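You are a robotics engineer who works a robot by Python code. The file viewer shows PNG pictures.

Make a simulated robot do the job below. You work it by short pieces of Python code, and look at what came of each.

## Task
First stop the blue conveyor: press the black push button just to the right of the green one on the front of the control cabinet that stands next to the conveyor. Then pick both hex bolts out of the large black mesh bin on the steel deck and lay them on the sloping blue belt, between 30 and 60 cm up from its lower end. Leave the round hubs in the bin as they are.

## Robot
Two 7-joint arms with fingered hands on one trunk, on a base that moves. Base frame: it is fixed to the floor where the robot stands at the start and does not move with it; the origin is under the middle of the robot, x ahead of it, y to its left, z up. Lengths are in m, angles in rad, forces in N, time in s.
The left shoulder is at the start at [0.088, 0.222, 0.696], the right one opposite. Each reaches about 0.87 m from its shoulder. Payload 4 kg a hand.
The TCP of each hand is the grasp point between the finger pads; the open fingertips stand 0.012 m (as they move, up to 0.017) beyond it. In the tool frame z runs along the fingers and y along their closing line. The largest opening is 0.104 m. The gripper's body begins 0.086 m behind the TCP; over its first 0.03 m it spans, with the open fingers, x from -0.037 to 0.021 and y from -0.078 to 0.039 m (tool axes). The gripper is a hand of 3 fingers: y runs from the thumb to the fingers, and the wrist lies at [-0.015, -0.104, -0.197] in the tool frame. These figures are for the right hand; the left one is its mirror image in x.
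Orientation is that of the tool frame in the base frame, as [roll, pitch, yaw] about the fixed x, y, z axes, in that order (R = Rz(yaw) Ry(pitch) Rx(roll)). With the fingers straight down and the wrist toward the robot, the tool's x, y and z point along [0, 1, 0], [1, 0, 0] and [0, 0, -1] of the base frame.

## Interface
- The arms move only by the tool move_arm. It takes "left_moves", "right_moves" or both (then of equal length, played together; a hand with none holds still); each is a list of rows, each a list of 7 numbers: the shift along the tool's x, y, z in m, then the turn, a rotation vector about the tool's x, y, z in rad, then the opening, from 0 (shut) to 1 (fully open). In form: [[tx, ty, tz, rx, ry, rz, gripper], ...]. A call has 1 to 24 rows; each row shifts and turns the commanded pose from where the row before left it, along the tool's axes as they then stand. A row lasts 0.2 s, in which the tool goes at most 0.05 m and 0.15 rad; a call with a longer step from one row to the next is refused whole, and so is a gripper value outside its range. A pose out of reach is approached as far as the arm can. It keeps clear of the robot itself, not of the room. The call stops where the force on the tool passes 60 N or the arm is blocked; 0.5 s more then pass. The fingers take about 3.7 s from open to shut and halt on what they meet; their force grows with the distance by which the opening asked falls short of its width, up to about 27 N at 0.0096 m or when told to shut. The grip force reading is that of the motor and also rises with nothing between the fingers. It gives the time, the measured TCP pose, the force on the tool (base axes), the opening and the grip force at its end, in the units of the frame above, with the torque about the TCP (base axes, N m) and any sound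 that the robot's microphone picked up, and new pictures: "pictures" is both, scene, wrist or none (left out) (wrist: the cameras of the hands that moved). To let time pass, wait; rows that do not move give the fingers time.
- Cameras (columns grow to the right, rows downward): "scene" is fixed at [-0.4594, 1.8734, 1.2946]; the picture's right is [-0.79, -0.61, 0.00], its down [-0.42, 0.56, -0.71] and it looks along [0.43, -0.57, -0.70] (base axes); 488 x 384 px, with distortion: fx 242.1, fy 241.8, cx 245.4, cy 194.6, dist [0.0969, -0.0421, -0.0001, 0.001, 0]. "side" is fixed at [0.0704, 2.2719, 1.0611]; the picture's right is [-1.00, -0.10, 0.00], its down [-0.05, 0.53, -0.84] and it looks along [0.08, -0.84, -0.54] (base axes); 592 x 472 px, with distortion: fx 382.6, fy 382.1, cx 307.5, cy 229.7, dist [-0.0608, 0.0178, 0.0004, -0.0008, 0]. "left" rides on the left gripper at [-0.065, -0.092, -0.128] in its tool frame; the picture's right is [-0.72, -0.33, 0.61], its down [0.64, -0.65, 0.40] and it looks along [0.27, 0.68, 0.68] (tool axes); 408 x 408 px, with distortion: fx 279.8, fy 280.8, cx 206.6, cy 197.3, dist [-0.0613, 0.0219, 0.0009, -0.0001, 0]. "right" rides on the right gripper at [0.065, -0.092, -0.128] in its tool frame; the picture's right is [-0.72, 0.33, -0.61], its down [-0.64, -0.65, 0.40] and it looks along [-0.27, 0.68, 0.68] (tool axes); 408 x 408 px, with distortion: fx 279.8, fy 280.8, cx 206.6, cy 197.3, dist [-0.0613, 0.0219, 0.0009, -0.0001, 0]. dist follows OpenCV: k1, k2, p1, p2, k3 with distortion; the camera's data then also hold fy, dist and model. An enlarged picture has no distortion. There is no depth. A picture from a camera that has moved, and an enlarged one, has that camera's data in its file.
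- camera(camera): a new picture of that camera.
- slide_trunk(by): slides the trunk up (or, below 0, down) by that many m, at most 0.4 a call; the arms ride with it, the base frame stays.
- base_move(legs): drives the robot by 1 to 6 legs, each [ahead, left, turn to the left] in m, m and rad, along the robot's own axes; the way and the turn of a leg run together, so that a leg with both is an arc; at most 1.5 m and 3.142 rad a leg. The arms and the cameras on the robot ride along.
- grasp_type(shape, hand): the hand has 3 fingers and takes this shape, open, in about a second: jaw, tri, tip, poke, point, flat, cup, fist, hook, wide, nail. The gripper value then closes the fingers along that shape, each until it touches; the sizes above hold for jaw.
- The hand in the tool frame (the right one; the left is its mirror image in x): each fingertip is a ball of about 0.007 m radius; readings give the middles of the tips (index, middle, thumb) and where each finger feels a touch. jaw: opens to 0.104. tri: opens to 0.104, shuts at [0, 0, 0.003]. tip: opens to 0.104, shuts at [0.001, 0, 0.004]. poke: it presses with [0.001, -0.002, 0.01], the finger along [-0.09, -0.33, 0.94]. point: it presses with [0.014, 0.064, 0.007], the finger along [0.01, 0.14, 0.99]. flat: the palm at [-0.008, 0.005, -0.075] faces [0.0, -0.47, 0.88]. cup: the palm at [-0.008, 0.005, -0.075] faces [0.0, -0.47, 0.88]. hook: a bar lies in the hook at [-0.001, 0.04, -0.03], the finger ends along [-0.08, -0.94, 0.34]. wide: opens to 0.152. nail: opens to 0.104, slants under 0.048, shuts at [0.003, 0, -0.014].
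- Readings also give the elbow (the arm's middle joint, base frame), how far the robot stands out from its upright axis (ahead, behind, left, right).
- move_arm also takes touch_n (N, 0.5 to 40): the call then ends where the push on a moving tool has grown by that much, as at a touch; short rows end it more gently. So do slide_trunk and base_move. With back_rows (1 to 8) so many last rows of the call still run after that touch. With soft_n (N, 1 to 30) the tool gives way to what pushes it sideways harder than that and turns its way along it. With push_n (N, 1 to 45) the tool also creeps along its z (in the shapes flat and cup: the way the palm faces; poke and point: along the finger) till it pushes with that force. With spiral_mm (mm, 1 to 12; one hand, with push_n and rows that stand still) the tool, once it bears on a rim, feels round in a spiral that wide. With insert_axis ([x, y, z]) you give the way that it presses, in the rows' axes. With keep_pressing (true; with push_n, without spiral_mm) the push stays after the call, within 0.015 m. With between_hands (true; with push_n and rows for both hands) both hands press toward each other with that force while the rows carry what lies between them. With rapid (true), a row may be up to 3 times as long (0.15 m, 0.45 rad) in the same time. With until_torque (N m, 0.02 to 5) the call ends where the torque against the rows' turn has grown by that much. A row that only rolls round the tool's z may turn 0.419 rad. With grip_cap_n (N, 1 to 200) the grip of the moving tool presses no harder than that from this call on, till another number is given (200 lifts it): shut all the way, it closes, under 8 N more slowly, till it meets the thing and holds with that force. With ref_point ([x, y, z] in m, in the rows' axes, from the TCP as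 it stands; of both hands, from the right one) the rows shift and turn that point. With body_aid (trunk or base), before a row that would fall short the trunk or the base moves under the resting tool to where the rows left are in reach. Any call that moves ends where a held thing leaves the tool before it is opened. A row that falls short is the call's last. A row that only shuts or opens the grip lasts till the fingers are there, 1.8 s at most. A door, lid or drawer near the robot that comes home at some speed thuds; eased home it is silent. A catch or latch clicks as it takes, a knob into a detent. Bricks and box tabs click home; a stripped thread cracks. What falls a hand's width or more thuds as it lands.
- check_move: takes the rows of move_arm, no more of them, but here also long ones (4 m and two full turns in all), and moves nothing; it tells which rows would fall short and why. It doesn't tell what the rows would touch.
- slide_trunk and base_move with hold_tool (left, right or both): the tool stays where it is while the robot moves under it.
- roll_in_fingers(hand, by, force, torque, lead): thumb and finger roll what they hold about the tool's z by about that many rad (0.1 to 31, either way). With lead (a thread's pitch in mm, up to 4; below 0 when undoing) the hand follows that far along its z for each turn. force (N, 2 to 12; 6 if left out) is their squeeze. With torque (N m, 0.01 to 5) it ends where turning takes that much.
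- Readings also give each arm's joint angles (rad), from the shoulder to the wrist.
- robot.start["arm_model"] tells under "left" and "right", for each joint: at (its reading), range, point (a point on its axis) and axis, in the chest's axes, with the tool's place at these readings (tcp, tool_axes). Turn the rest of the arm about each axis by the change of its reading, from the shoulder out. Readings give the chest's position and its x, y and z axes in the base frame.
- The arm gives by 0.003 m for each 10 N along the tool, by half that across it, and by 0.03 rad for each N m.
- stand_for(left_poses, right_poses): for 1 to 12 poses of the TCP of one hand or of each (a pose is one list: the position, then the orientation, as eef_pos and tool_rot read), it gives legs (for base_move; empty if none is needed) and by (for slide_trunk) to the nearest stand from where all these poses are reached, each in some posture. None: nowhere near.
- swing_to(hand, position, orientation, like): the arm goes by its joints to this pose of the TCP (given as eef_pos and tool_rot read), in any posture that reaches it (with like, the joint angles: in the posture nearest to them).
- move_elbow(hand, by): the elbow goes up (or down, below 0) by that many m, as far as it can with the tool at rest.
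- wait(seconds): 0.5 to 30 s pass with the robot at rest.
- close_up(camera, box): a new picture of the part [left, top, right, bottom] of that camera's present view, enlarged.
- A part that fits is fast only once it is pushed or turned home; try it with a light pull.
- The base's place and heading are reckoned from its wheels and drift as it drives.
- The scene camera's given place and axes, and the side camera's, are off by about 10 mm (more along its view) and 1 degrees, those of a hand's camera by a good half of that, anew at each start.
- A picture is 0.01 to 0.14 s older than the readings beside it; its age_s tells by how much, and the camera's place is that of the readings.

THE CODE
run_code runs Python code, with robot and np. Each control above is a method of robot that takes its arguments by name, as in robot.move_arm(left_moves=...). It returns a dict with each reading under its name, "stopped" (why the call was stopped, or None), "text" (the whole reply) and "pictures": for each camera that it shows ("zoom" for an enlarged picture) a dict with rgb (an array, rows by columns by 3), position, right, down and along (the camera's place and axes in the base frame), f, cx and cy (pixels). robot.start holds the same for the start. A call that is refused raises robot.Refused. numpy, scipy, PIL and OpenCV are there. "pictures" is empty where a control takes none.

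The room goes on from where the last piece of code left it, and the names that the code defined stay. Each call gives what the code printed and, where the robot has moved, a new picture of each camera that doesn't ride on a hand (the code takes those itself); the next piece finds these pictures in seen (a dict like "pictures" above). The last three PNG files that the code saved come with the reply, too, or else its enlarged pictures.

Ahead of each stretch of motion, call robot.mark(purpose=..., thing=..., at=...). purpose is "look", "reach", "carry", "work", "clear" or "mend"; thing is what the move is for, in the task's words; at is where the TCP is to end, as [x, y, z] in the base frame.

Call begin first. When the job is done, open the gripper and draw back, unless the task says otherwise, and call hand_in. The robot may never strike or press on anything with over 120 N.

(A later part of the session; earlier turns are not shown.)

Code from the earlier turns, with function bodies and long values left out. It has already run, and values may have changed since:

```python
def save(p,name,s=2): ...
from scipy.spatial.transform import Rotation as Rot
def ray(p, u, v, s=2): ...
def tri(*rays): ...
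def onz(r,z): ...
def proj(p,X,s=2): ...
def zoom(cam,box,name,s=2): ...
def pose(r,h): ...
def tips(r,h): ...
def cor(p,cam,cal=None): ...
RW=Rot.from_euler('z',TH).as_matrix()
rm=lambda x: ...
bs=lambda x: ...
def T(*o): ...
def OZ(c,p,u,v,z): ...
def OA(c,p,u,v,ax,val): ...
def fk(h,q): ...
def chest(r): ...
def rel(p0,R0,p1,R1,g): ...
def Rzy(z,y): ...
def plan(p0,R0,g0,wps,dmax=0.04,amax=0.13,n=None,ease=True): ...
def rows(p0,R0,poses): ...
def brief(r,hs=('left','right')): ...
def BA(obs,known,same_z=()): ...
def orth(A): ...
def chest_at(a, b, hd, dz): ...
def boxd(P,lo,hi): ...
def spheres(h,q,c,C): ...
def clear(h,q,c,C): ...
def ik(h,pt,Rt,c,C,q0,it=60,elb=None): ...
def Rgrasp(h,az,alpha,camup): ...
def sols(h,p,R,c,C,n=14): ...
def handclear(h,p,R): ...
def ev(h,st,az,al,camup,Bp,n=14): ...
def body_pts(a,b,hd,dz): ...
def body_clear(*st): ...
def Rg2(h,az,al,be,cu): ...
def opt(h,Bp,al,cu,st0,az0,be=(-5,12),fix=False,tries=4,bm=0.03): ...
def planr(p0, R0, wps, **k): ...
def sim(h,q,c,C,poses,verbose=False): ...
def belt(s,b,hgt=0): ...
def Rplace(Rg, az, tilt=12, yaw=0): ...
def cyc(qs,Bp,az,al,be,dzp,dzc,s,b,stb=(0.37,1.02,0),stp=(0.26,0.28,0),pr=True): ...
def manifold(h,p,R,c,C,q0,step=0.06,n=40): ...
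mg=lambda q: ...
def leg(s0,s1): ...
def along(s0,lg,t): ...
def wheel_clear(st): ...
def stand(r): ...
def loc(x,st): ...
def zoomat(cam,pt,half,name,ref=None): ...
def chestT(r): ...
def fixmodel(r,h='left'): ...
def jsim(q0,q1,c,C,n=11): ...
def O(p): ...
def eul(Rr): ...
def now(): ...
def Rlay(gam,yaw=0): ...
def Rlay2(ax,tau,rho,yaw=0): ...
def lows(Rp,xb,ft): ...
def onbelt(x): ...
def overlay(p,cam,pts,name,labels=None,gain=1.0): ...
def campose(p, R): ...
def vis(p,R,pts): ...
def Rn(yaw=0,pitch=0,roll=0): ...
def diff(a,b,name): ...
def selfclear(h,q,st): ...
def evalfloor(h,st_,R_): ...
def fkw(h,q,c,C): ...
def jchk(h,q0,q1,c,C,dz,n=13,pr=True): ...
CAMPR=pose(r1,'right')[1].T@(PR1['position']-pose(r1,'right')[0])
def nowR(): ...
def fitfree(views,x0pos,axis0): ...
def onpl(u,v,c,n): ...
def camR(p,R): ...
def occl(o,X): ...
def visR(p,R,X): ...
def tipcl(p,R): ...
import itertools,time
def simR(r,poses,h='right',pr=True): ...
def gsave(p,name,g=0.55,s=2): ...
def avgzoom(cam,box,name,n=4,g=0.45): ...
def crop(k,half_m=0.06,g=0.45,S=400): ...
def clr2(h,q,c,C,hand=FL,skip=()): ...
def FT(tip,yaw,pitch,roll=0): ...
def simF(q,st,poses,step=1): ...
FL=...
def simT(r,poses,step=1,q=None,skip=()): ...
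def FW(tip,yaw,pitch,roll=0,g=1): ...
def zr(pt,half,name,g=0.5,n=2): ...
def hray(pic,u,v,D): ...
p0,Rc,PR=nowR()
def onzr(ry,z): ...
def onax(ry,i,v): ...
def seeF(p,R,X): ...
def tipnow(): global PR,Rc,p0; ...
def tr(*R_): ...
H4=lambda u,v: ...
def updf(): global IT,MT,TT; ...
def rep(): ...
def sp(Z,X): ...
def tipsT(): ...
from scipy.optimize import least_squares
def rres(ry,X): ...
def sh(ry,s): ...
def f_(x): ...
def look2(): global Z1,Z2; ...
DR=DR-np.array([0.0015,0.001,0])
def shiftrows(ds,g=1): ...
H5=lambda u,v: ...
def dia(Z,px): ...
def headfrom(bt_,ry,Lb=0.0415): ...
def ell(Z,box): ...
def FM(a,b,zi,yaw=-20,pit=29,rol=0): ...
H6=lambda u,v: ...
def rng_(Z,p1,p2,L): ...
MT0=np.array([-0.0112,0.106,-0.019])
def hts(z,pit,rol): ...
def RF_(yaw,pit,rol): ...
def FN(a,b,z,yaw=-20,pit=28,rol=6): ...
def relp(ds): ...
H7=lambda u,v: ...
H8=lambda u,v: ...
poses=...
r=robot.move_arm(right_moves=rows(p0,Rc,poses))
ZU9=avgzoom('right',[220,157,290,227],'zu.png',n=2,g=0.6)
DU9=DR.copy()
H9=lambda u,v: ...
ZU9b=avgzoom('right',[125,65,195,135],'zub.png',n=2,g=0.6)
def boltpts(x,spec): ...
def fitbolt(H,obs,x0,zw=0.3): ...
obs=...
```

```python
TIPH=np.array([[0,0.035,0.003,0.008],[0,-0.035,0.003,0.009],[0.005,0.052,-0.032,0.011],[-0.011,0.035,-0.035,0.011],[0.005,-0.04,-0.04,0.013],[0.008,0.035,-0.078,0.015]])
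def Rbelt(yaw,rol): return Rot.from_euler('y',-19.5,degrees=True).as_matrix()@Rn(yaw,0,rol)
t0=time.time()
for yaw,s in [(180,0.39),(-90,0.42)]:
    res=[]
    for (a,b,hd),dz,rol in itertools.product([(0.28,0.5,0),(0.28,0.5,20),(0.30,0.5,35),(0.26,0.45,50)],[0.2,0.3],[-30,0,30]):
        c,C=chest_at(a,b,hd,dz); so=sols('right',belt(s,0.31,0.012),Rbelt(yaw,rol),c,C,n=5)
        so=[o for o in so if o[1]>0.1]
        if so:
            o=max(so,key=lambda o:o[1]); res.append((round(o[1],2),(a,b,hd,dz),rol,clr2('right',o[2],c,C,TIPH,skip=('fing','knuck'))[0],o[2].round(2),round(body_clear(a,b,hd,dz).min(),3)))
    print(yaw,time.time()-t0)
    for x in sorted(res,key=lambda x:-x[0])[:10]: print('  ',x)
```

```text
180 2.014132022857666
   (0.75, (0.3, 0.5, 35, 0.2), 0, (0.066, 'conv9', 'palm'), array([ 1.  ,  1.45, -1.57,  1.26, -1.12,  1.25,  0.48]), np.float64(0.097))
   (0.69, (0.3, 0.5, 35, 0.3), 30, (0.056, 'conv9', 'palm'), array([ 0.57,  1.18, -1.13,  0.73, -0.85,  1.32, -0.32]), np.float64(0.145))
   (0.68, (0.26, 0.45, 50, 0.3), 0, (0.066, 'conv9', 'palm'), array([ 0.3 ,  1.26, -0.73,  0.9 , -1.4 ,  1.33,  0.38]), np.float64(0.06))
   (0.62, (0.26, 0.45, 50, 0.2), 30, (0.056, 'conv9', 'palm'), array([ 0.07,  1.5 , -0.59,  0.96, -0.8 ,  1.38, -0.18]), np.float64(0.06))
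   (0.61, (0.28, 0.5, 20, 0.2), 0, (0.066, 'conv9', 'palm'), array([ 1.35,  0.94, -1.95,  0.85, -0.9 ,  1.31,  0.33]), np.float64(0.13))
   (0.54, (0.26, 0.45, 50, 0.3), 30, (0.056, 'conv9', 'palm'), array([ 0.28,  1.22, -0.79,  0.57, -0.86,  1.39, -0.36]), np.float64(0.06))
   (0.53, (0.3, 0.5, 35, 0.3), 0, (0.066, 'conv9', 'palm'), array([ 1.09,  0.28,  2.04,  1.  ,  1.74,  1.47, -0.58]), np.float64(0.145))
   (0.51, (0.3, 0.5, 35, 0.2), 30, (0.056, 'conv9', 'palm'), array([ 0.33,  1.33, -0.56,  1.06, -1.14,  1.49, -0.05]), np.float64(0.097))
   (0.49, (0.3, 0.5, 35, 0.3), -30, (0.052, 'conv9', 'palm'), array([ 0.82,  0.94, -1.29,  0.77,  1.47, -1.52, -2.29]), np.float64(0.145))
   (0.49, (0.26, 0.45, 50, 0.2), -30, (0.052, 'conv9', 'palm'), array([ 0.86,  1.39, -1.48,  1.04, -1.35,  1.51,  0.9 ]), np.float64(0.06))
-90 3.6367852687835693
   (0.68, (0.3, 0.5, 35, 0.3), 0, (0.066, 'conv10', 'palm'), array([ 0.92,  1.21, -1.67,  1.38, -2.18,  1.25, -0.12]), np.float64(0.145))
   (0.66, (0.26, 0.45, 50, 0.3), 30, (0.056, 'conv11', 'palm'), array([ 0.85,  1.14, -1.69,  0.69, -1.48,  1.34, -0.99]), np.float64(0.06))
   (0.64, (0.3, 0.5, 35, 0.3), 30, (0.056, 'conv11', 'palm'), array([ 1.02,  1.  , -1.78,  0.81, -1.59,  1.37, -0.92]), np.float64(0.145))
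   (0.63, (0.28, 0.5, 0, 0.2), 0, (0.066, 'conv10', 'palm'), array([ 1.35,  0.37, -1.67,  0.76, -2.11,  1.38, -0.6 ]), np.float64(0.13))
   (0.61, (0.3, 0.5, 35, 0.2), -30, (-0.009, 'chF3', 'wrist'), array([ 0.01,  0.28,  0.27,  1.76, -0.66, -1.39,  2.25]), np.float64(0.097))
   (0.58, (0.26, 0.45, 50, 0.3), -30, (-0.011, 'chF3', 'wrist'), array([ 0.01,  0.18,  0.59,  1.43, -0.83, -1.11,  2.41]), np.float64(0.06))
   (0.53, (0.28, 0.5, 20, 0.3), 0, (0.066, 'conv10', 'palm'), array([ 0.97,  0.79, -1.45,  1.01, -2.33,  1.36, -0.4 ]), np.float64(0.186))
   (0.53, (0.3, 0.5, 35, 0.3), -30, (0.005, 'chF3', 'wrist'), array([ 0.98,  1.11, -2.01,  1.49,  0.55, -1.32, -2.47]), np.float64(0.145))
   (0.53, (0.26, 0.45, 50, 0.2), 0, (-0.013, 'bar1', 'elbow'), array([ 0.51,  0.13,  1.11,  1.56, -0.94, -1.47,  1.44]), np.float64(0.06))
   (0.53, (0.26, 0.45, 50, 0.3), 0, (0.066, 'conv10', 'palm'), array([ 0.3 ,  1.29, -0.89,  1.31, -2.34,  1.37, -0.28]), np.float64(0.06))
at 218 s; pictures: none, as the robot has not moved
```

```python
BC=np.array([0.7167,-0.0945,0.0235])
def simH(r,poses,hand,step=1,q=None,skip=(),cC=None):
    c,C=cC or chestT(r); q=np.array(r['right_joint angles']) if q is None else q; dz=c[2]-0.6886
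    for i,(p,R,g) in enumerate(poses):
        p=rm(p)-DR; R=RW.T@R
        q,e=ik('right',p,R,c,C,q); cl,pts=clr2('right',q,c,C,hand,skip); cl2,_=clr2('right',q,c,C,hand,('fing','knuck','palm'))
        if i%step==0 or i==len(poses)-1: print(p.round(3),q.round(2),round(e,4),cl,cl2,selfclear('right',q,(0,0,0,dz)),'el',pts[3].round(2),'wr',pts[5].round(2))
    return q
for rol in (-15,-25):
    RG=Rn(-89.5,0,rol)
    poses=plan(p0,Rc,1,[(O([0.69,-0.06,0.055]),RW@Rn(-85,0,rol),1)])
    q1=simH(r,poses,FL,step=2); print()
    q2=simH(r,plan(*poses[-1][:2],1,[(O(BC),RW@RG,1)]),TIPH,q=q1); print('---')
```

```text
[0.632 0.028 0.007] [-0.2  -0.09  0.78  1.37  1.18 -0.18 -1.05] 0.0 (0.035, 'cab', 'fing') (0.056, 'box', 'flange') (-0.046, 'legR', 'elbow') el [0.24 0.28 0.28] wr [0.46 0.1  0.13]
[0.647 0.005 0.02 ] [ 0.15 -0.23  1.29  1.43  0.58 -0.38 -0.71] 0.0 (0.027, 'cab', 'fing') (0.049, 'box', 'flange') (-0.071, 'legR', 'elbow') el [0.33 0.34 0.29] wr [0.5  0.09 0.16]
[ 0.663 -0.019  0.033] [ 0.46 -0.2   1.65  1.43  0.16 -0.47 -0.46] 0.0001 (0.024, 'cab', 'fing') (0.051, 'box', 'flange') (-0.054, 'legR', 'elbow') el [0.42 0.35 0.31] wr [0.54 0.08 0.19]
[ 0.678 -0.042  0.045] [ 0.73 -0.06  1.95  1.38 -0.25 -0.49 -0.24] 0.0001 (-0.0, 'endpl', 'fore') (-0.0, 'endpl', 'fore') (-0.019, 'legR', 'elbow') el [0.49 0.34 0.35] wr [0.58 0.06 0.22]
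[ 0.69  -0.06   0.055] [ 0.9   0.09  2.16  1.3  -0.59 -0.47 -0.06] 0.0 (-0.048, 'endpl', 'fore') (-0.048, 'endpl', 'fore') (0.029, 'legR', 'elbow') el [0.54 0.31 0.4 ] wr [0.62 0.04 0.24]

[ 0.703 -0.077  0.039] [ 0.9   0.2   2.24  1.13 -0.76 -0.36  0.04] 0.0 (-0.05, 'endpl', 'fore') (-0.05, 'endpl', 'fore') (0.051, 'legR', 'elbow') el [0.55 0.28 0.4 ] wr [0.63 0.02 0.23]
[ 0.717 -0.095  0.024] [ 0.91  0.35  2.43  0.92 -1.11 -0.21  0.23] 0.0002 (-0.061, 'endpl', 'fore') (-0.061, 'endpl', 'fore') (0.086, 'legR', 'elbow') el [0.55 0.24 0.42] wr [0.65 0.01 0.21]
---
[0.632 0.028 0.007] [-0.22 -0.06  0.73  1.36  1.24 -0.15 -1.05] 0.0001 (0.035, 'cab', 'fing') (0.055, 'box', 'flange') (-0.037, 'legR', 'elbow') el [0.24 0.28 0.28] wr [0.46 0.1  0.13]
[0.647 0.005 0.02 ] [ 0.09 -0.2   1.2   1.41  0.71 -0.35 -0.72] 0.0002 (0.03, 'cab', 'fing') (0.044, 'box', 'flange') (-0.064, 'legR', 'elbow') el [0.32 0.33 0.28] wr [0.49 0.09 0.16]
[ 0.663 -0.019  0.033] [ 0.36 -0.19  1.54  1.42  0.35 -0.46 -0.46] 0.0 (0.029, 'cab', 'fing') (0.041, 'box', 'flange') (-0.063, 'legR', 'elbow') el [0.39 0.34 0.3 ] wr [0.52 0.08 0.18]
[ 0.678 -0.042  0.045] [ 0.59 -0.1   1.8   1.39  0.02 -0.53 -0.23] 0.0 (0.022, 'cab', 'fing') (0.033, 'endpl', 'fore') (-0.04, 'legR', 'elbow') el [0.46 0.33 0.33] wr [0.56 0.05 0.21]
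[ 0.69  -0.06   0.055] [ 0.74  0.01  1.98  1.35 -0.23 -0.55 -0.07] 0.0 (-0.007, 'endpl', 'fore') (-0.007, 'endpl', 'fore') (-0.009, 'legR', 'elbow') el [0.5  0.32 0.36] wr [0.58 0.04 0.23]

[ 0.703 -0.077  0.039] [ 0.75  0.1   2.02  1.19 -0.31 -0.45 -0.01] 0.0001 (-0.013, 'endpl', 'fore') (-0.013, 'endpl', 'fore') (0.01, 'legR', 'elbow') el [0.51 0.29 0.36] wr [0.6  0.02 0.21]
[ 0.717 -0.095  0.024] [ 0.75  0.21  2.1   1.   -0.44 -0.33  0.05] 0.0 (-0.023, 'endpl', 'fore') (-0.023, 'endpl', 'fore') (0.039, 'legR', 'elbow') el [0.52 0.26 0.37] wr [0.62 0.01 0.2 ]
---
at 218 s; pictures: none, as the robot has not moved
```

```python
c,C=chestT(r); qn=np.array(r['right_joint angles']); print(qn)
for rol in (-20,-30,-40):
    RG=Rn(-89.5,0,rol); L_=[]
    for seed in ([0,0.5,-0.1,1.0,1.2,-0.9,0.3],[0,0.5,-0.1,1.0,-1.5,-0.9,1.5],[0,0.5,-0.1,1.0,2.0,0.9,-1.3]):
        for q in manifold('right',BC,RG,c,C,np.array(seed),step=0.1,n=10):
            cl,pts=clr2('right',q,c,C,TIPH,('fing','knuck','palm')); s=selfclear('right',q,(0,0,0,-0.088)); L_.append((min(cl[0],s[0]),cl,s,q.round(2),pts[3].round(2)))
    L_.sort(key=lambda x:-x[0]); print(rol)
    for x in L_[:6]: print('  ',x[1:])
```

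```text
[-0.333  0.124  0.417  1.319  1.363  0.056 -0.97 ]
-20
   ((-0.014, 'cab', 'cam'), (0.034, 'legR', 'elbow'), array([ 0.58,  0.16,  1.68,  0.97, -0.72, -0.48,  0.68]), array([0.48, 0.25, 0.34]))
   ((-0.014, 'cab', 'cam'), (0.037, 'legR', 'elbow'), array([ 0.51,  0.16,  1.54,  0.97, -0.69, -0.53,  0.79]), array([0.46, 0.25, 0.33]))
   ((-0.014, 'cab', 'cam'), (0.034, 'legR', 'elbow'), array([ 0.45,  0.16,  1.4 ,  0.97, -0.65, -0.57,  0.9 ]), array([0.45, 0.24, 0.32]))
   ((-0.014, 'cab', 'cam'), (0.034, 'legR', 'elbow'), array([ 0.38,  0.18,  1.26,  0.97, -0.61, -0.61,  1.  ]), array([0.43, 0.23, 0.32]))
   ((-0.014, 'cab', 'cam'), (0.037, 'legR', 'elbow'), array([ 0.32,  0.21,  1.11,  0.97, -0.56, -0.65,  1.11]), array([0.42, 0.22, 0.31]))
   ((-0.014, 'cab', 'cam'), (0.044, 'legR', 'elbow'), array([ 0.26,  0.25,  0.97,  0.97, -0.5 , -0.69,  1.21]), array([0.4 , 0.21, 0.31]))
-30
   ((0.012, 'cab', 'cam'), (0.022, 'legR', 'elbow'), array([ 0.57,  0.13,  1.78,  1.01, -0.28, -0.38,  0.31]), array([0.47, 0.26, 0.34]))
   ((0.012, 'cab', 'cam'), (0.024, 'legR', 'elbow'), array([ 0.52,  0.12,  1.66,  1.01, -0.32, -0.4 ,  0.46]), array([0.46, 0.26, 0.33]))
   ((0.012, 'cab', 'cam'), (0.026, 'legR', 'elbow'), array([ 0.46,  0.12,  1.54,  1.01, -0.35, -0.42,  0.61]), array([0.45, 0.25, 0.32]))
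   ((0.012, 'cab', 'cam'), (0.023, 'legR', 'elbow'), array([ 0.4 ,  0.13,  1.42,  1.01, -0.37, -0.44,  0.75]), array([0.43, 0.25, 0.31]))
   ((0.012, 'cab', 'cam'), (0.023, 'legR', 'elbow'), array([ 0.34,  0.14,  1.29,  1.01, -0.38, -0.46,  0.89]), array([0.42, 0.24, 0.31]))
   ((0.012, 'cab', 'cam'), (0.026, 'legR', 'elbow'), array([ 0.28,  0.16,  1.17,  1.01, -0.38, -0.49,  1.03]), array([0.4 , 0.23, 0.31]))
-40
   ((0.016, 'box', 'wrist'), (0.087, 'legR', 'elbow'), array([-0.04,  0.44,  0.38,  0.98, -0.39, -0.44,  2.03]), array([0.33, 0.14, 0.32]))
   ((0.016, 'box', 'fore'), (0.089, 'legR', 'elbow'), array([-0.04,  0.45,  0.37,  0.98,  2.75,  0.44, -1.1 ]), array([0.33, 0.14, 0.32]))
   ((0.015, 'box', 'fore'), (0.092, 'legR', 'elbow'), array([-0.05,  0.47,  0.34,  0.97, -0.39, -0.45,  2.07]), array([0.33, 0.14, 0.32]))
   ((0.014, 'box', 'wrist'), (0.019, 'legR', 'elbow'), array([ 0.52,  0.12,  1.79,  0.99,  0.26, -0.34, -0.08]), array([0.46, 0.26, 0.33]))
   ((0.014, 'box', 'wrist'), (0.078, 'legR', 'elbow'), array([-0.02,  0.41,  0.46,  0.98, -0.39, -0.42,  1.93]), array([0.33, 0.15, 0.31]))
   ((0.014, 'box', 'wrist'), (0.075, 'legR', 'elbow'), array([-0.02,  0.39,  0.49,  0.98,  2.76,  0.42, -1.24]), array([0.33, 0.15, 0.31]))
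at 218 s; pictures: none, as the robot has not moved
```

```python
RG=Rn(-89.5,0,-33); PG=np.array([0.706,-0.085,0.052]); L_=[]
for q in manifold('right',PG,RG,c,C,np.array([0,0.42,0.4,1.0,-0.4,-0.55,1.85]),step=0.06,n=10):
    w=min(clr2('right',qn+(q-qn)*t,c,C,FL)[0] for t in np.linspace(0,1,15)); s=min(selfclear('right',qn+(q-qn)*t,(0,0,0,-0.088)) for t in np.linspace(0.2,1,6))
    print(q.round(2),w,s); L_.append((min(w[0],s[0]-0.005),q))
qG=max(L_,key=lambda x:x[0])[1]; print(qG)
for t in np.linspace(0,1,11):
    q=qn+(qG-qn)*t; p,R=fkw('right',q,c,C); print(p.round(3),(p+R@MT0).round(3),clr2('right',q,c,C,FL)[0],clr2('right',q,c,C,FL,('fing','knuck','palm'))[0],selfclear('right',q,(0,0,0,-0.088)),'cam z',(p+R@CAMPR)[2].round(3))
```

```text
[ 0.22  0.08  1.14  1.22 -0.26 -0.56  0.96] (-0.027, 'cab', 'fing') (-0.006, 'legR', 'elbow')
[ 0.18  0.1   1.06  1.22 -0.27 -0.57  1.05] (-0.026, 'cab', 'fing') (-0.004, 'legR', 'elbow')
[ 0.14  0.13  0.99  1.22 -0.27 -0.59  1.13] (-0.025, 'cab', 'fing') (-0.002, 'legR', 'elbow')
[ 0.1   0.15  0.92  1.21 -0.27 -0.6   1.21] (-0.024, 'cab', 'fing') (0.0, 'legR', 'elbow')
[ 0.07  0.18  0.84  1.21 -0.27 -0.61  1.29] (-0.022, 'cab', 'fing') (0.004, 'legR', 'elbow')
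[ 0.04  0.22  0.77  1.21 -0.27 -0.62  1.37] (-0.021, 'cab', 'fing') (0.008, 'legR', 'elbow')
[ 0.    0.26  0.7   1.21 -0.27 -0.64  1.45] (-0.02, 'cab', 'fing') (0.012, 'legR', 'elbow')
[-0.02  0.29  0.63  1.21 -0.26 -0.65  1.53] (-0.018, 'cab', 'fing') (0.015, 'legR', 'elbow')
[-0.05  0.34  0.55  1.21 -0.25 -0.66  1.61] (-0.017, 'cab', 'fing') (0.018, 'legR', 'elbow')
[-0.07  0.38  0.48  1.2  -0.24 -0.67  1.69] (-0.015, 'cab', 'fing') (0.021, 'legR', 'elbow')
[-0.1   0.43  0.41  1.2  -0.23 -0.69  1.77] (-0.014, 'cab', 'fing') (0.024, 'legR', 'elbow')
[-0.11  0.48  0.34  1.2  -0.21 -0.7   1.85] (-0.013, 'cab', 'fing') (0.027, 'legR', 'elbow')
[-0.13  0.52  0.26  1.2  -0.2  -0.71  1.93] (-0.012, 'cab', 'fing') (0.029, 'legR', 'elbow')
[-0.14  0.58  0.19  1.2  -0.18 -0.72  2.01] (-0.013, 'cab', 'fing') (0.032, 'legR', 'elbow')
[-0.15  0.63  0.12  1.2  -0.16 -0.73  2.09] (-0.013, 'cab', 'fing') (0.035, 'legR', 'elbow')
[-0.15  0.68  0.04  1.2  -0.14 -0.73  2.16] (-0.012, 'cab', 'fing') (0.037, 'legR', 'elbow')
[-0.15  0.73 -0.03  1.2  -0.13 -0.74  2.24] (-0.015, 'cab', 'fing') (0.04, 'legR', 'elbow')
[-0.15  0.78 -0.11  1.2  -0.11 -0.75  2.31] (-0.018, 'cab', 'fing') (0.042, 'legR', 'elbow')
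[-0.14  0.83 -0.19  1.2  -0.09 -0.75  2.39] (-0.019, 'cab', 'fing') (0.044, 'legR', 'elbow')
[-0.13  0.88 -0.26  1.2  -0.07 -0.76  2.46] (-0.019, 'cab', 'fing') (0.046, 'legR', 'elbow')
[-0.11  0.92 -0.34  1.2  -0.05 -0.76  2.53] (-0.02, 'cab', 'fing') (0.047, 'legR', 'elbow')
[-0.1276  0.5248  0.2636  1.2002 -0.1977 -0.7078  1.9303]
[ 0.629  0.034 -0.002] [ 0.696 -0.022  0.062] (0.035, 'cab', 'fing') (0.06, 'box', 'flange') (0.02, 'legR', 'elbow') cam z 0.074
[0.649 0.046 0.002] [ 0.715 -0.015  0.062] (0.017, 'cab', 'fing') (0.061, 'box', 'flange') (0.024, 'legR', 'elbow') cam z 0.09
[0.663 0.056 0.005] [ 0.729 -0.012  0.056] (0.002, 'cab', 'fing') (0.06, 'box', 'wrist') (0.029, 'legR', 'elbow') cam z 0.104
[0.673 0.06  0.005] [ 0.739 -0.014  0.046] (-0.008, 'cab', 'fing') (0.049, 'box', 'wrist') (0.036, 'legR', 'elbow') cam z 0.117
[0.679 0.059 0.004] [ 0.744 -0.022  0.034] (-0.013, 'cab', 'fing') (0.037, 'box', 'wrist') (0.044, 'legR', 'elbow') cam z 0.129
[0.684 0.051 0.003] [ 0.743 -0.037  0.023] (-0.003, 'cab', 'fing') (0.027, 'box', 'wrist') (0.054, 'legR', 'elbow') cam z 0.138
[0.688 0.036 0.004] [ 0.738 -0.059  0.015] (-0.001, 'cab', 'fing') (0.018, 'box', 'wrist') (0.063, 'legR', 'elbow') cam z 0.147
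[0.691 0.014 0.007] [ 0.728 -0.088  0.014] (-0.002, 'cab', 'fing') (0.013, 'box', 'wrist') (0.074, 'legR', 'elbow') cam z 0.155
[ 0.696 -0.014  0.015] [ 0.716 -0.121  0.02 ] (0.001, 'cab', 'fing') (0.014, 'box', 'wrist') (0.085, 'legR', 'elbow') cam z 0.165
[ 0.7   -0.048  0.03 ] [ 0.702 -0.156  0.036] (0.007, 'cab', 'fing') (0.019, 'box', 'wrist') (0.096, 'legR', 'elbow') cam z 0.177
[ 0.706 -0.085  0.052] [ 0.687 -0.191  0.062] (0.015, 'cab', 'fing') (0.019, 'box', 'fore') (0.105, 'torso', 'upper') cam z 0.195
at 218 s; pictures: none, as the robot has not moved
```

```python
tipnow()
ps=robot.camera(camera='side')['pictures']['side']; gsave(ps,'side_now.png',0.7)
ps2=robot.camera(camera='scene')['pictures']['scene']; gsave(ps2,'scene_now.png',0.7)
gsave(PR,'right_now.png',0.5)
print(r['text'])
```

```text
middle [ 0.6939 -0.0208  0.0696] index [0.6947 0.0038 0.0725] ypr [-31.8  27.9  -5.6]
t: 217.0
left_eef_pos: [0.1498, 0.9875, 0.8662]
left_tool_rot: [2.652, 0.001, 2.372]
left_force: [-0.1, 0.2, -0.2]
left_moment: [0.04, 0.0, 0.01]
left_grip_width: 0.0663
left_gripper_force: 0.1
left_shape: jaw
left_fingertips: [[-0.0068, 0.0415, 0.0047], [0.0108, 0.0411, 0.0035], [-0.0008, -0.0411, 0.0033]]
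left_joint angles: [1.831, 1.419, -0.658, 1.913, 1.292, -1.805, 0.939]
left_elbow: [-0.1707, 1.0184, 0.7646]
right_eef_pos: [0.5297, 0.2933, 0.0027]
right_tool_rot: [2.654, -0.088, 1.524]
right_force: [-0.2, -0.4, -0.6]
right_moment: [-0.02, 0.0, 0.01]
right_grip_width: 0.0961
right_gripper_force: 0.0
right_shape: flat
right_fingertips: [[0.0122, 0.0965, -0.0254], [-0.0098, 0.106, -0.0192], [0.041, 0.0554, -0.047]]
right_joint angles: [-0.333, 0.124, 0.417, 1.319, 1.363, 0.056, -0.97]
right_elbow: [0.0761, 0.2729, 0.2922]
right joints allow a turn about the tool's z of: [0.0, -5.585]
trunk travel left (down, up): [-0.014, 0.926]
robot x, y, heading: [-0.08, 0.5064, 0.647]
stands out: [0.523, 0.339, 0.542, 0.609]
chest position: [-0.0862, 0.4961, 0.6019]
chest axes: [[0.8009, 0.5985, 0.0172], [-0.5986, 0.8011, -0.0001], [-0.0138, -0.0102, 0.9999]]
stops so far: 1
at 218 s; pictures: side_now.png, scene_now.png, right_now.png
```

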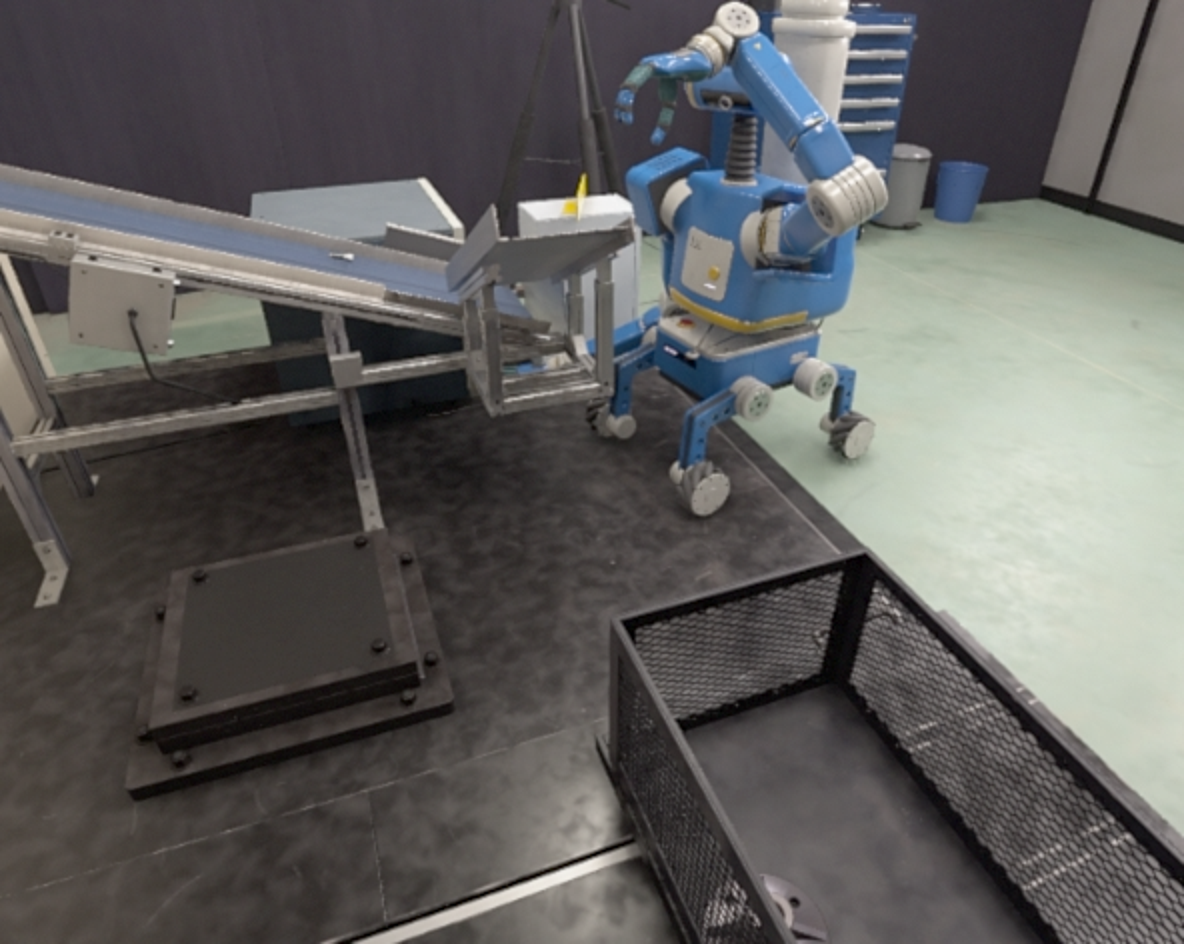

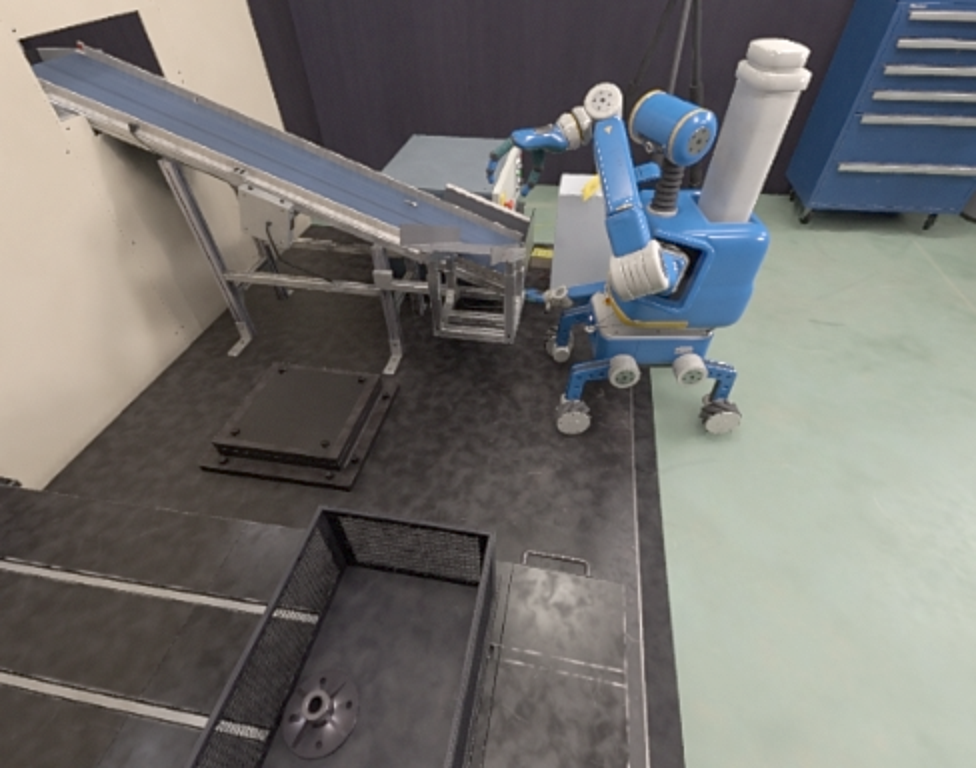

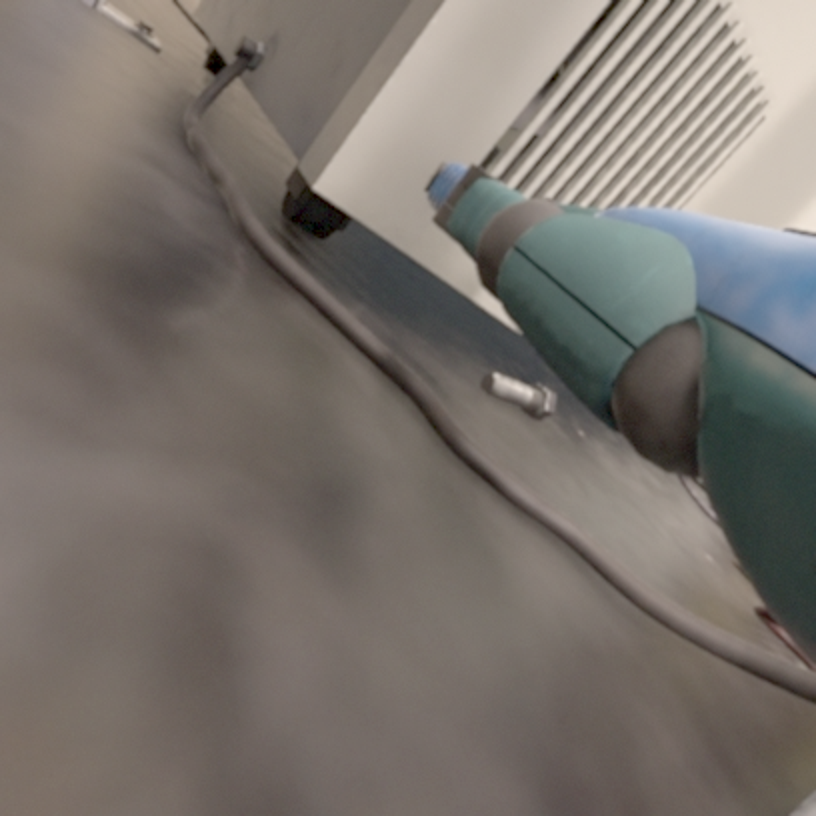

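```python
c,C=chestT(r); qn=np.array(r['right_joint angles'])
pn,Rnow=fkw('right',qn,c,C); print(pn.round(4), (rm(p0)-DR).round(4))
M=manifold('right',pn,Rnow,c,C,qn)
for q in M[::3]:
    cl,pts=clr2('right',q,c,C,FL,('fing','knuck','palm'))
    print(q.round(2),cl,selfclear('right',q,(0,0,0,c[2]-0.6886)),pts[3].round(3))
print('PG manifold')
M=manifold('right',PG,RG,c,C,qG)
for q in M[::2]:
    cl,pts=clr2('right',q,c,C,TIPH,('fing','knuck','palm'))
    print(q.round(2),cl,selfclear('right',q,(0,0,0,c[2]-0.6886)),pts[3].round(3),pts[5].round(3))
```

```text
[ 0.6294  0.0342 -0.0024] [0.6277 0.0341 0.004 ]
[ 0.01 -0.22  1.17  1.34 -1.82  0.44  1.59] (0.06, 'box', 'flange') (-0.067, 'legR', 'elbow') [0.293 0.328 0.282]
[-0.13 -0.14  0.92  1.33 -1.71  0.29  1.67] (0.06, 'box', 'flange') (-0.068, 'legR', 'elbow') [0.26  0.302 0.28 ]
[-0.24 -0.04  0.68  1.33 -1.57  0.14  1.72] (0.06, 'box', 'flange') (-0.03, 'legR', 'elbow') [0.233 0.268 0.283]
[-0.29  0.04  0.55  1.32 -1.32  0.05  1.59] (0.06, 'box', 'flange') (-0.006, 'legR', 'elbow') [0.221 0.246 0.287]
[-0.3   0.06  0.52  1.32 -1.05  0.03  1.35] (0.06, 'box', 'flange') (0.0, 'legR', 'elbow') [0.219 0.241 0.289]
[-0.3   0.06  0.51  1.32 -0.79  0.02  1.1 ] (0.06, 'box', 'flange') (0.002, 'legR', 'elbow') [0.218 0.238 0.289]
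[-0.31  0.07  0.5   1.32 -0.54  0.02  0.85] (0.06, 'box', 'flange') (0.004, 'legR', 'elbow') [0.217 0.237 0.289]
[-0.31  0.07  0.5   1.32 -0.28  0.01  0.6 ] (0.06, 'box', 'flange') (0.005, 'legR', 'elbow') [0.217 0.236 0.29 ]
[-0.31  0.08  0.49  1.32 -0.02  0.01  0.35] (0.06, 'box', 'flange') (0.006, 'legR', 'elbow') [0.217 0.235 0.29 ]
[-0.31  0.08  0.49  1.32  0.23  0.01  0.09] (0.06, 'box', 'flange') (0.007, 'legR', 'elbow') [0.216 0.234 0.29 ]
[-0.31  0.08  0.48  1.32  0.49  0.02 -0.16] (0.06, 'box', 'flange') (0.008, 'legR', 'elbow') [0.216 0.233 0.29 ]
[-0.32  0.09  0.47  1.32  0.75  0.02 -0.41] (0.06, 'box', 'flange') (0.009, 'legR', 'elbow') [0.215 0.232 0.291]
[-0.32  0.09  0.46  1.32  1.01  0.02 -0.66] (0.06, 'box', 'flange') (0.011, 'legR', 'elbow') [0.215 0.23  0.291]
[-0.33  0.11  0.44  1.32  1.27  0.04 -0.9 ] (0.06, 'box', 'flange') (0.016, 'legR', 'elbow') [0.213 0.225 0.292]
[-0.35  0.18  0.34  1.32  1.53  0.12 -1.06] (0.06, 'box', 'flange') (0.032, 'torso', 'elbow') [0.208 0.205 0.298]
[-0.39  0.34  0.13  1.32  1.7   0.28 -1.02] (0.06, 'box', 'flange') (0.061, 'torso', 'upper') [0.205 0.163 0.313]
[-0.39  0.5  -0.09  1.32  1.83  0.44 -0.93] (0.06, 'box', 'flange') (0.092, 'torso', 'upper') [0.214 0.121 0.332]
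[-0.36  0.67 -0.32  1.32  1.95  0.6  -0.82] (0.04, 'box', 'elbow') (0.119, 'torso', 'upper') [0.234 0.084 0.354]
[-0.29  0.81 -0.55  1.32  2.07  0.74 -0.71] (0.017, 'box', 'elbow') (0.126, 'whR', 'cam') [0.263 0.057 0.375]
[-0.18  0.93 -0.8   1.33  2.19  0.87 -0.6 ] (0.006, 'box', 'elbow') (0.126, 'whR', 'cam') [0.296 0.039 0.394]
[-0.05  1.01 -1.06  1.33  2.3   0.98 -0.49] (0.003, 'box', 'elbow') (0.126, 'whR', 'cam') [0.332 0.031 0.41 ]
[ 0.1   1.06 -1.33  1.34  2.4   1.08 -0.39] (0.004, 'box', 'elbow') (0.126, 'whR', 'cam') [0.367 0.03  0.423]
[ 0.26  1.08 -1.6   1.34  2.5   1.16 -0.28] (0.001, 'sign', 'elbow') (0.125, 'whR', 'wrist') [0.401 0.036 0.432]
[ 0.43  1.05 -1.87  1.34  2.61  1.23 -0.16] (0.005, 'sign', 'elbow') (0.124, 'whR', 'wrist') [0.434 0.049 0.439]
[ 0.57  1.   -2.14  1.33  2.73  1.29 -0.04] (0.0, 'sign', 'elbow') (0.123, 'whR', 'wrist') [0.466 0.069 0.442]
PG manifold
[ 0.94  0.28  2.48  1.21  0.13 -0.48 -0.8 ] (-0.035, 'endpl', 'elbow') (0.069, 'legR', 'elbow') [0.556 0.263 0.416] [0.585 0.018 0.209]
[ 0.89  0.21  2.36  1.21  0.08 -0.47 -0.61] (-0.026, 'endpl', 'elbow') (0.047, 'legR', 'elbow') [0.544 0.274 0.399] [0.585 0.018 0.209]
[ 0.83  0.16  2.23  1.21  0.04 -0.47 -0.43] (-0.017, 'endpl', 'fore') (0.027, 'legR', 'elbow') [0.53  0.283 0.383] [0.585 0.018 0.209]
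[ 0.77  0.11  2.11  1.22 -0.01 -0.47 -0.25] (-0.008, 'endpl', 'fore') (0.013, 'legR', 'elbow') [0.514 0.289 0.368] [0.585 0.018 0.209]
[ 0.7   0.07  1.98  1.22 -0.06 -0.47 -0.07] (0.002, 'endpl', 'fore') (0.002, 'legR', 'elbow') [0.497 0.292 0.353] [0.585 0.018 0.209]
[ 0.63  0.05  1.85  1.22 -0.1  -0.48  0.11] (0.01, 'endpl', 'fore') (-0.005, 'legR', 'elbow') [0.479 0.292 0.34 ] [0.585 0.018 0.209]
[ 0.55  0.03  1.71  1.22 -0.15 -0.49  0.28] (0.018, 'box', 'wrist') (-0.007, 'legR', 'elbow') [0.46  0.29  0.327] [0.585 0.018 0.209]
[ 0.47  0.02  1.57  1.22 -0.19 -0.5   0.46] (0.016, 'box', 'wrist') (-0.004, 'legR', 'elbow') [0.44  0.284 0.316] [0.585 0.018 0.209]
[ 0.38  0.03  1.43  1.22 -0.22 -0.52  0.63] (0.014, 'box', 'wrist') (-0.007, 'legR', 'elbow') [0.42  0.276 0.307] [0.585 0.018 0.209]
[ 0.3   0.05  1.28  1.22 -0.24 -0.54  0.8 ] (0.013, 'box', 'wrist') (-0.006, 'legR', 'elbow') [0.399 0.265 0.3  ] [0.585 0.018 0.209]
[ 0.22  0.08  1.14  1.22 -0.26 -0.56  0.96] (0.013, 'box', 'wrist') (-0.001, 'legR', 'elbow') [0.38  0.25  0.295] [0.585 0.018 0.209]
[ 0.14  0.13  0.99  1.22 -0.27 -0.59  1.13] (0.014, 'box', 'wrist') (0.01, 'legR', 'elbow') [0.361 0.233 0.292] [0.585 0.018 0.209]
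[ 0.07  0.18  0.84  1.21 -0.27 -0.61  1.29] (0.016, 'box', 'wrist') (0.024, 'legR', 'elbow') [0.343 0.213 0.293] [0.585 0.018 0.209]
[ 0.    0.26  0.7   1.21 -0.27 -0.64  1.45] (0.018, 'box', 'wrist') (0.041, 'legR', 'elbow') [0.328 0.191 0.296] [0.585 0.018 0.209]
[-0.05  0.34  0.55  1.21 -0.25 -0.66  1.61] (0.02, 'box', 'wrist') (0.061, 'legR', 'elbow') [0.316 0.167 0.303] [0.585 0.018 0.209]
[-0.1   0.43  0.41  1.2  -0.23 -0.69  1.77] (0.024, 'box', 'wrist') (0.083, 'legR', 'elbow') [0.307 0.142 0.314] [0.585 0.018 0.209]
[-0.13  0.52  0.26  1.2  -0.2  -0.71  1.93] (0.019, 'box', 'fore') (0.105, 'torso', 'upper') [0.303 0.117 0.327] [0.585 0.018 0.209]
[-0.15  0.63  0.12  1.2  -0.16 -0.73  2.09] (0.015, 'box', 'fore') (0.122, 'torso', 'upper') [0.303 0.093 0.343] [0.585 0.018 0.209]
[-0.15  0.73 -0.03  1.2  -0.13 -0.74  2.24] (0.011, 'box', 'fore') (0.137, 'torso', 'upper') [0.307 0.072 0.361] [0.585 0.018 0.209]
[-0.14  0.83 -0.19  1.2  -0.09 -0.75  2.39] (0.007, 'box', 'fore') (0.151, 'torso', 'upper') [0.315 0.053 0.38 ] [0.585 0.018 0.209]
[-0.11  0.92 -0.34  1.2  -0.05 -0.76  2.53] (-0.001, 'box', 'elbow') (0.163, 'torso', 'upper') [0.327 0.038 0.399] [0.585 0.018 0.209]
[-0.06  1.01 -0.51  1.2  -0.01 -0.76  2.67] (-0.009, 'box', 'elbow') (0.172, 'torso', 'upper') [0.341 0.026 0.418] [0.585 0.018 0.209]
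[-0.    1.09 -0.68  1.21  0.02 -0.76  2.8 ] (-0.012, 'box', 'elbow') (0.18, 'torso', 'upper') [0.357 0.019 0.436] [0.585 0.018 0.209]
[ 0.08  1.15 -0.86  1.21  0.05 -0.76  2.92] (-0.028, 'sign', 'elbow') (0.185, 'torso', 'upper') [0.374 0.014 0.451] [0.585 0.018 0.209]
at 218 s; pictures: none, as the robot has not moved
```

```python
dzn=c[2]-0.6886
def swingclr(q0,q1,hand,n=16,verbose=False,cC=None):
    c_,C_=cC or (c,C)
    worst=(9,);fl=9;sc=(9,)
    for t in np.linspace(0,1,n+1)[1:]:
        q=q0+(q1-q0)*t; cl,pts=clr2('right',q,c_,C_,hand); p,R=fkw('right',q,c_,C_)
        S,nm,_=spheres('right',q,c_,C_); S=np.r_[S,np.c_[p+hand[:,:3]@R.T,hand[:,3]]]
        f=(S[:,2]-S[:,3]).min()-0.01; s=selfclear('right',q,(0,0,0,c_[2]-0.6886))
        if verbose: print(round(t,2),p.round(3),cl,round(f,3),s)
        worst=min(worst,cl); fl=min(fl,f); sc=min(sc,s)
    return worst,round(fl,3),sc
res=[]
for da in (-0.03,-0.05,-0.07):
  for db in (0.04,0.07,0.10):
    for dzz in (0.0,0.02,0.04):
      for yaw,rol in ((-89.5,-33),(-75,-25),(-65,-20)):
        p=PG+[da,db,dzz]; R=Rn(yaw,0,rol)
        for q2 in (0.35,0.5):
            q0=qG.copy(); q0[1]=q2; q0[2]=0.26+(0.52-q2)*1.5
            q,e=ik('right',p,R,c,C,q0)
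            if e>1e-3: continue
            w,f,s=swingclr(qn,q,FL)
            res.append((min(w[0],f),w,f,s,p.round(3),yaw,rol,q.round(2)))
res.sort(key=lambda x:-x[0])
for x in res[:20]: print(x[1:])
print()
for x in [x for x in res if x[5]==-89.5][:10]: print(x[1:])
```

```text
((0.011, 'box', 'flange'), np.float64(0.021), (0.023, 'legR', 'elbow'), array([ 0.636, -0.045,  0.072]), -89.5, -33, array([-0.33,  0.32,  0.4 ,  1.57, -0.24, -0.79,  1.78]))
((0.011, 'box', 'flange'), np.float64(0.014), (0.024, 'legR', 'elbow'), array([ 0.636, -0.045,  0.072]), -89.5, -33, array([-0.37,  0.42,  0.29,  1.56, -0.23, -0.82,  1.93]))
((0.009, 'cab', 'fing'), np.float64(0.034), (0.023, 'legR', 'elbow'), array([ 0.636, -0.045,  0.092]), -89.5, -33, array([-0.35,  0.33,  0.4 ,  1.64, -0.2 , -0.85,  1.76]))
((0.009, 'cab', 'fing'), np.float64(0.028), (0.025, 'legR', 'elbow'), array([ 0.636, -0.045,  0.092]), -89.5, -33, array([-0.39,  0.44,  0.3 ,  1.63, -0.19, -0.87,  1.91]))
((0.009, 'cab', 'fing'), np.float64(0.019), (0.022, 'legR', 'elbow'), array([ 0.636, -0.015,  0.072]), -89.5, -33, array([-0.34,  0.26,  0.37,  1.63, -0.3 , -0.83,  1.8 ]))
((0.009, 'cab', 'fing'), np.float64(0.012), (0.024, 'legR', 'elbow'), array([ 0.636, -0.015,  0.072]), -89.5, -33, array([-0.37,  0.37,  0.26,  1.63, -0.29, -0.87,  1.95]))
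((0.011, 'box', 'flange'), np.float64(0.008), (0.022, 'legR', 'elbow'), array([ 0.636, -0.045,  0.052]), -89.5, -33, array([-0.31,  0.3 ,  0.4 ,  1.49, -0.27, -0.74,  1.81]))
((0.008, 'cab', 'fing'), np.float64(0.017), (0.024, 'legR', 'elbow'), array([ 0.636, -0.015,  0.052]), -75, -25, array([-0.36,  0.42,  0.27,  1.55, -0.08, -0.77,  1.58]))
((0.007, 'cab', 'fing'), np.float64(0.032), (0.022, 'legR', 'elbow'), array([ 0.636, -0.015,  0.092]), -89.5, -33, array([-0.36,  0.27,  0.37,  1.7 , -0.27, -0.89,  1.78]))
((0.007, 'cab', 'fing'), np.float64(0.016), (0.021, 'legR', 'elbow'), array([0.636, 0.015, 0.072]), -89.5, -33, array([-0.34,  0.2 ,  0.34,  1.68, -0.37, -0.87,  1.82]))
((0.012, 'cab', 'fing'), np.float64(0.006), (0.021, 'legR', 'elbow'), array([ 0.636, -0.015,  0.052]), -89.5, -33, array([-0.32,  0.24,  0.37,  1.55, -0.34, -0.78,  1.83]))
((0.006, 'cab', 'fing'), np.float64(0.013), (0.026, 'legR', 'elbow'), array([ 0.636, -0.015,  0.052]), -75, -25, array([-0.39,  0.53,  0.17,  1.55, -0.08, -0.78,  1.73]))
((0.006, 'cab', 'fing'), np.float64(0.025), (0.024, 'legR', 'elbow'), array([ 0.636, -0.015,  0.092]), -89.5, -33, array([-0.39,  0.38,  0.27,  1.7 , -0.26, -0.92,  1.93]))
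((0.006, 'cab', 'fing'), np.float64(0.008), (0.023, 'legR', 'elbow'), array([0.636, 0.015, 0.072]), -89.5, -33, array([-0.38,  0.31,  0.23,  1.68, -0.36, -0.91,  1.97]))
((0.005, 'cab', 'fing'), np.float64(0.007), (0.022, 'legR', 'elbow'), array([ 0.656, -0.045,  0.052]), -89.5, -33, array([-0.26,  0.32,  0.39,  1.45, -0.28, -0.75,  1.81]))
((0.005, 'cab', 'fing'), np.float64(0.031), (0.025, 'legR', 'elbow'), array([ 0.636, -0.015,  0.072]), -75, -25, array([-0.39,  0.44,  0.28,  1.62, -0.05, -0.82,  1.56]))
((0.005, 'cab', 'fing'), np.float64(0.015), (0.024, 'legR', 'elbow'), array([0.636, 0.015, 0.052]), -75, -25, array([-0.37,  0.37,  0.25,  1.61, -0.15, -0.81,  1.6 ]))
((0.004, 'cab', 'fing'), np.float64(0.004), (0.021, 'legR', 'elbow'), array([ 0.656, -0.015,  0.052]), -89.5, -33, array([-0.26,  0.26,  0.37,  1.51, -0.35, -0.79,  1.83]))
((0.004, 'cab', 'fing'), np.float64(0.027), (0.027, 'legR', 'elbow'), array([ 0.636, -0.015,  0.072]), -75, -25, array([-0.41,  0.55,  0.18,  1.62, -0.05, -0.83,  1.72]))
((0.004, 'cab', 'fing'), np.float64(0.029), (0.022, 'legR', 'elbow'), array([0.636, 0.015, 0.092]), -89.5, -33, array([-0.36,  0.21,  0.34,  1.75, -0.34, -0.92,  1.79]))

((0.011, 'box', 'flange'), np.float64(0.021), (0.023, 'legR', 'elbow'), array([ 0.636, -0.045,  0.072]), -89.5, -33, array([-0.33,  0.32,  0.4 ,  1.57, -0.24, -0.79,  1.78]))
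((0.011, 'box', 'flange'), np.float64(0.014), (0.024, 'legR', 'elbow'), array([ 0.636, -0.045,  0.072]), -89.5, -33, array([-0.37,  0.42,  0.29,  1.56, -0.23, -0.82,  1.93]))
((0.009, 'cab', 'fing'), np.float64(0.034), (0.023, 'legR', 'elbow'), array([ 0.636, -0.045,  0.092]), -89.5, -33, array([-0.35,  0.33,  0.4 ,  1.64, -0.2 , -0.85,  1.76]))
((0.009, 'cab', 'fing'), np.float64(0.028), (0.025, 'legR', 'elbow'), array([ 0.636, -0.045,  0.092]), -89.5, -33, array([-0.39,  0.44,  0.3 ,  1.63, -0.19, -0.87,  1.91]))
((0.009, 'cab', 'fing'), np.float64(0.019), (0.022, 'legR', 'elbow'), array([ 0.636, -0.015,  0.072]), -89.5, -33, array([-0.34,  0.26,  0.37,  1.63, -0.3 , -0.83,  1.8 ]))
((0.009, 'cab', 'fing'), np.float64(0.012), (0.024, 'legR', 'elbow'), array([ 0.636, -0.015,  0.072]), -89.5, -33, array([-0.37,  0.37,  0.26,  1.63, -0.29, -0.87,  1.95]))
((0.011, 'box', 'flange'), np.float64(0.008), (0.022, 'legR', 'elbow'), array([ 0.636, -0.045,  0.052]), -89.5, -33, array([-0.31,  0.3 ,  0.4 ,  1.49, -0.27, -0.74,  1.81]))
((0.007, 'cab', 'fing'), np.float64(0.032), (0.022, 'legR', 'elbow'), array([ 0.636, -0.015,  0.092]), -89.5, -33, array([-0.36,  0.27,  0.37,  1.7 , -0.27, -0.89,  1.78]))
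((0.007, 'cab', 'fing'), np.float64(0.016), (0.021, 'legR', 'elbow'), array([0.636, 0.015, 0.072]), -89.5, -33, array([-0.34,  0.2 ,  0.34,  1.68, -0.37, -0.87,  1.82]))
((0.012, 'cab', 'fing'), np.float64(0.006), (0.021, 'legR', 'elbow'), array([ 0.636, -0.015,  0.052]), -89.5, -33, array([-0.32,  0.24,  0.37,  1.55, -0.34, -0.78,  1.83]))
at 218 s; pictures: none, as the robot has not moved
```

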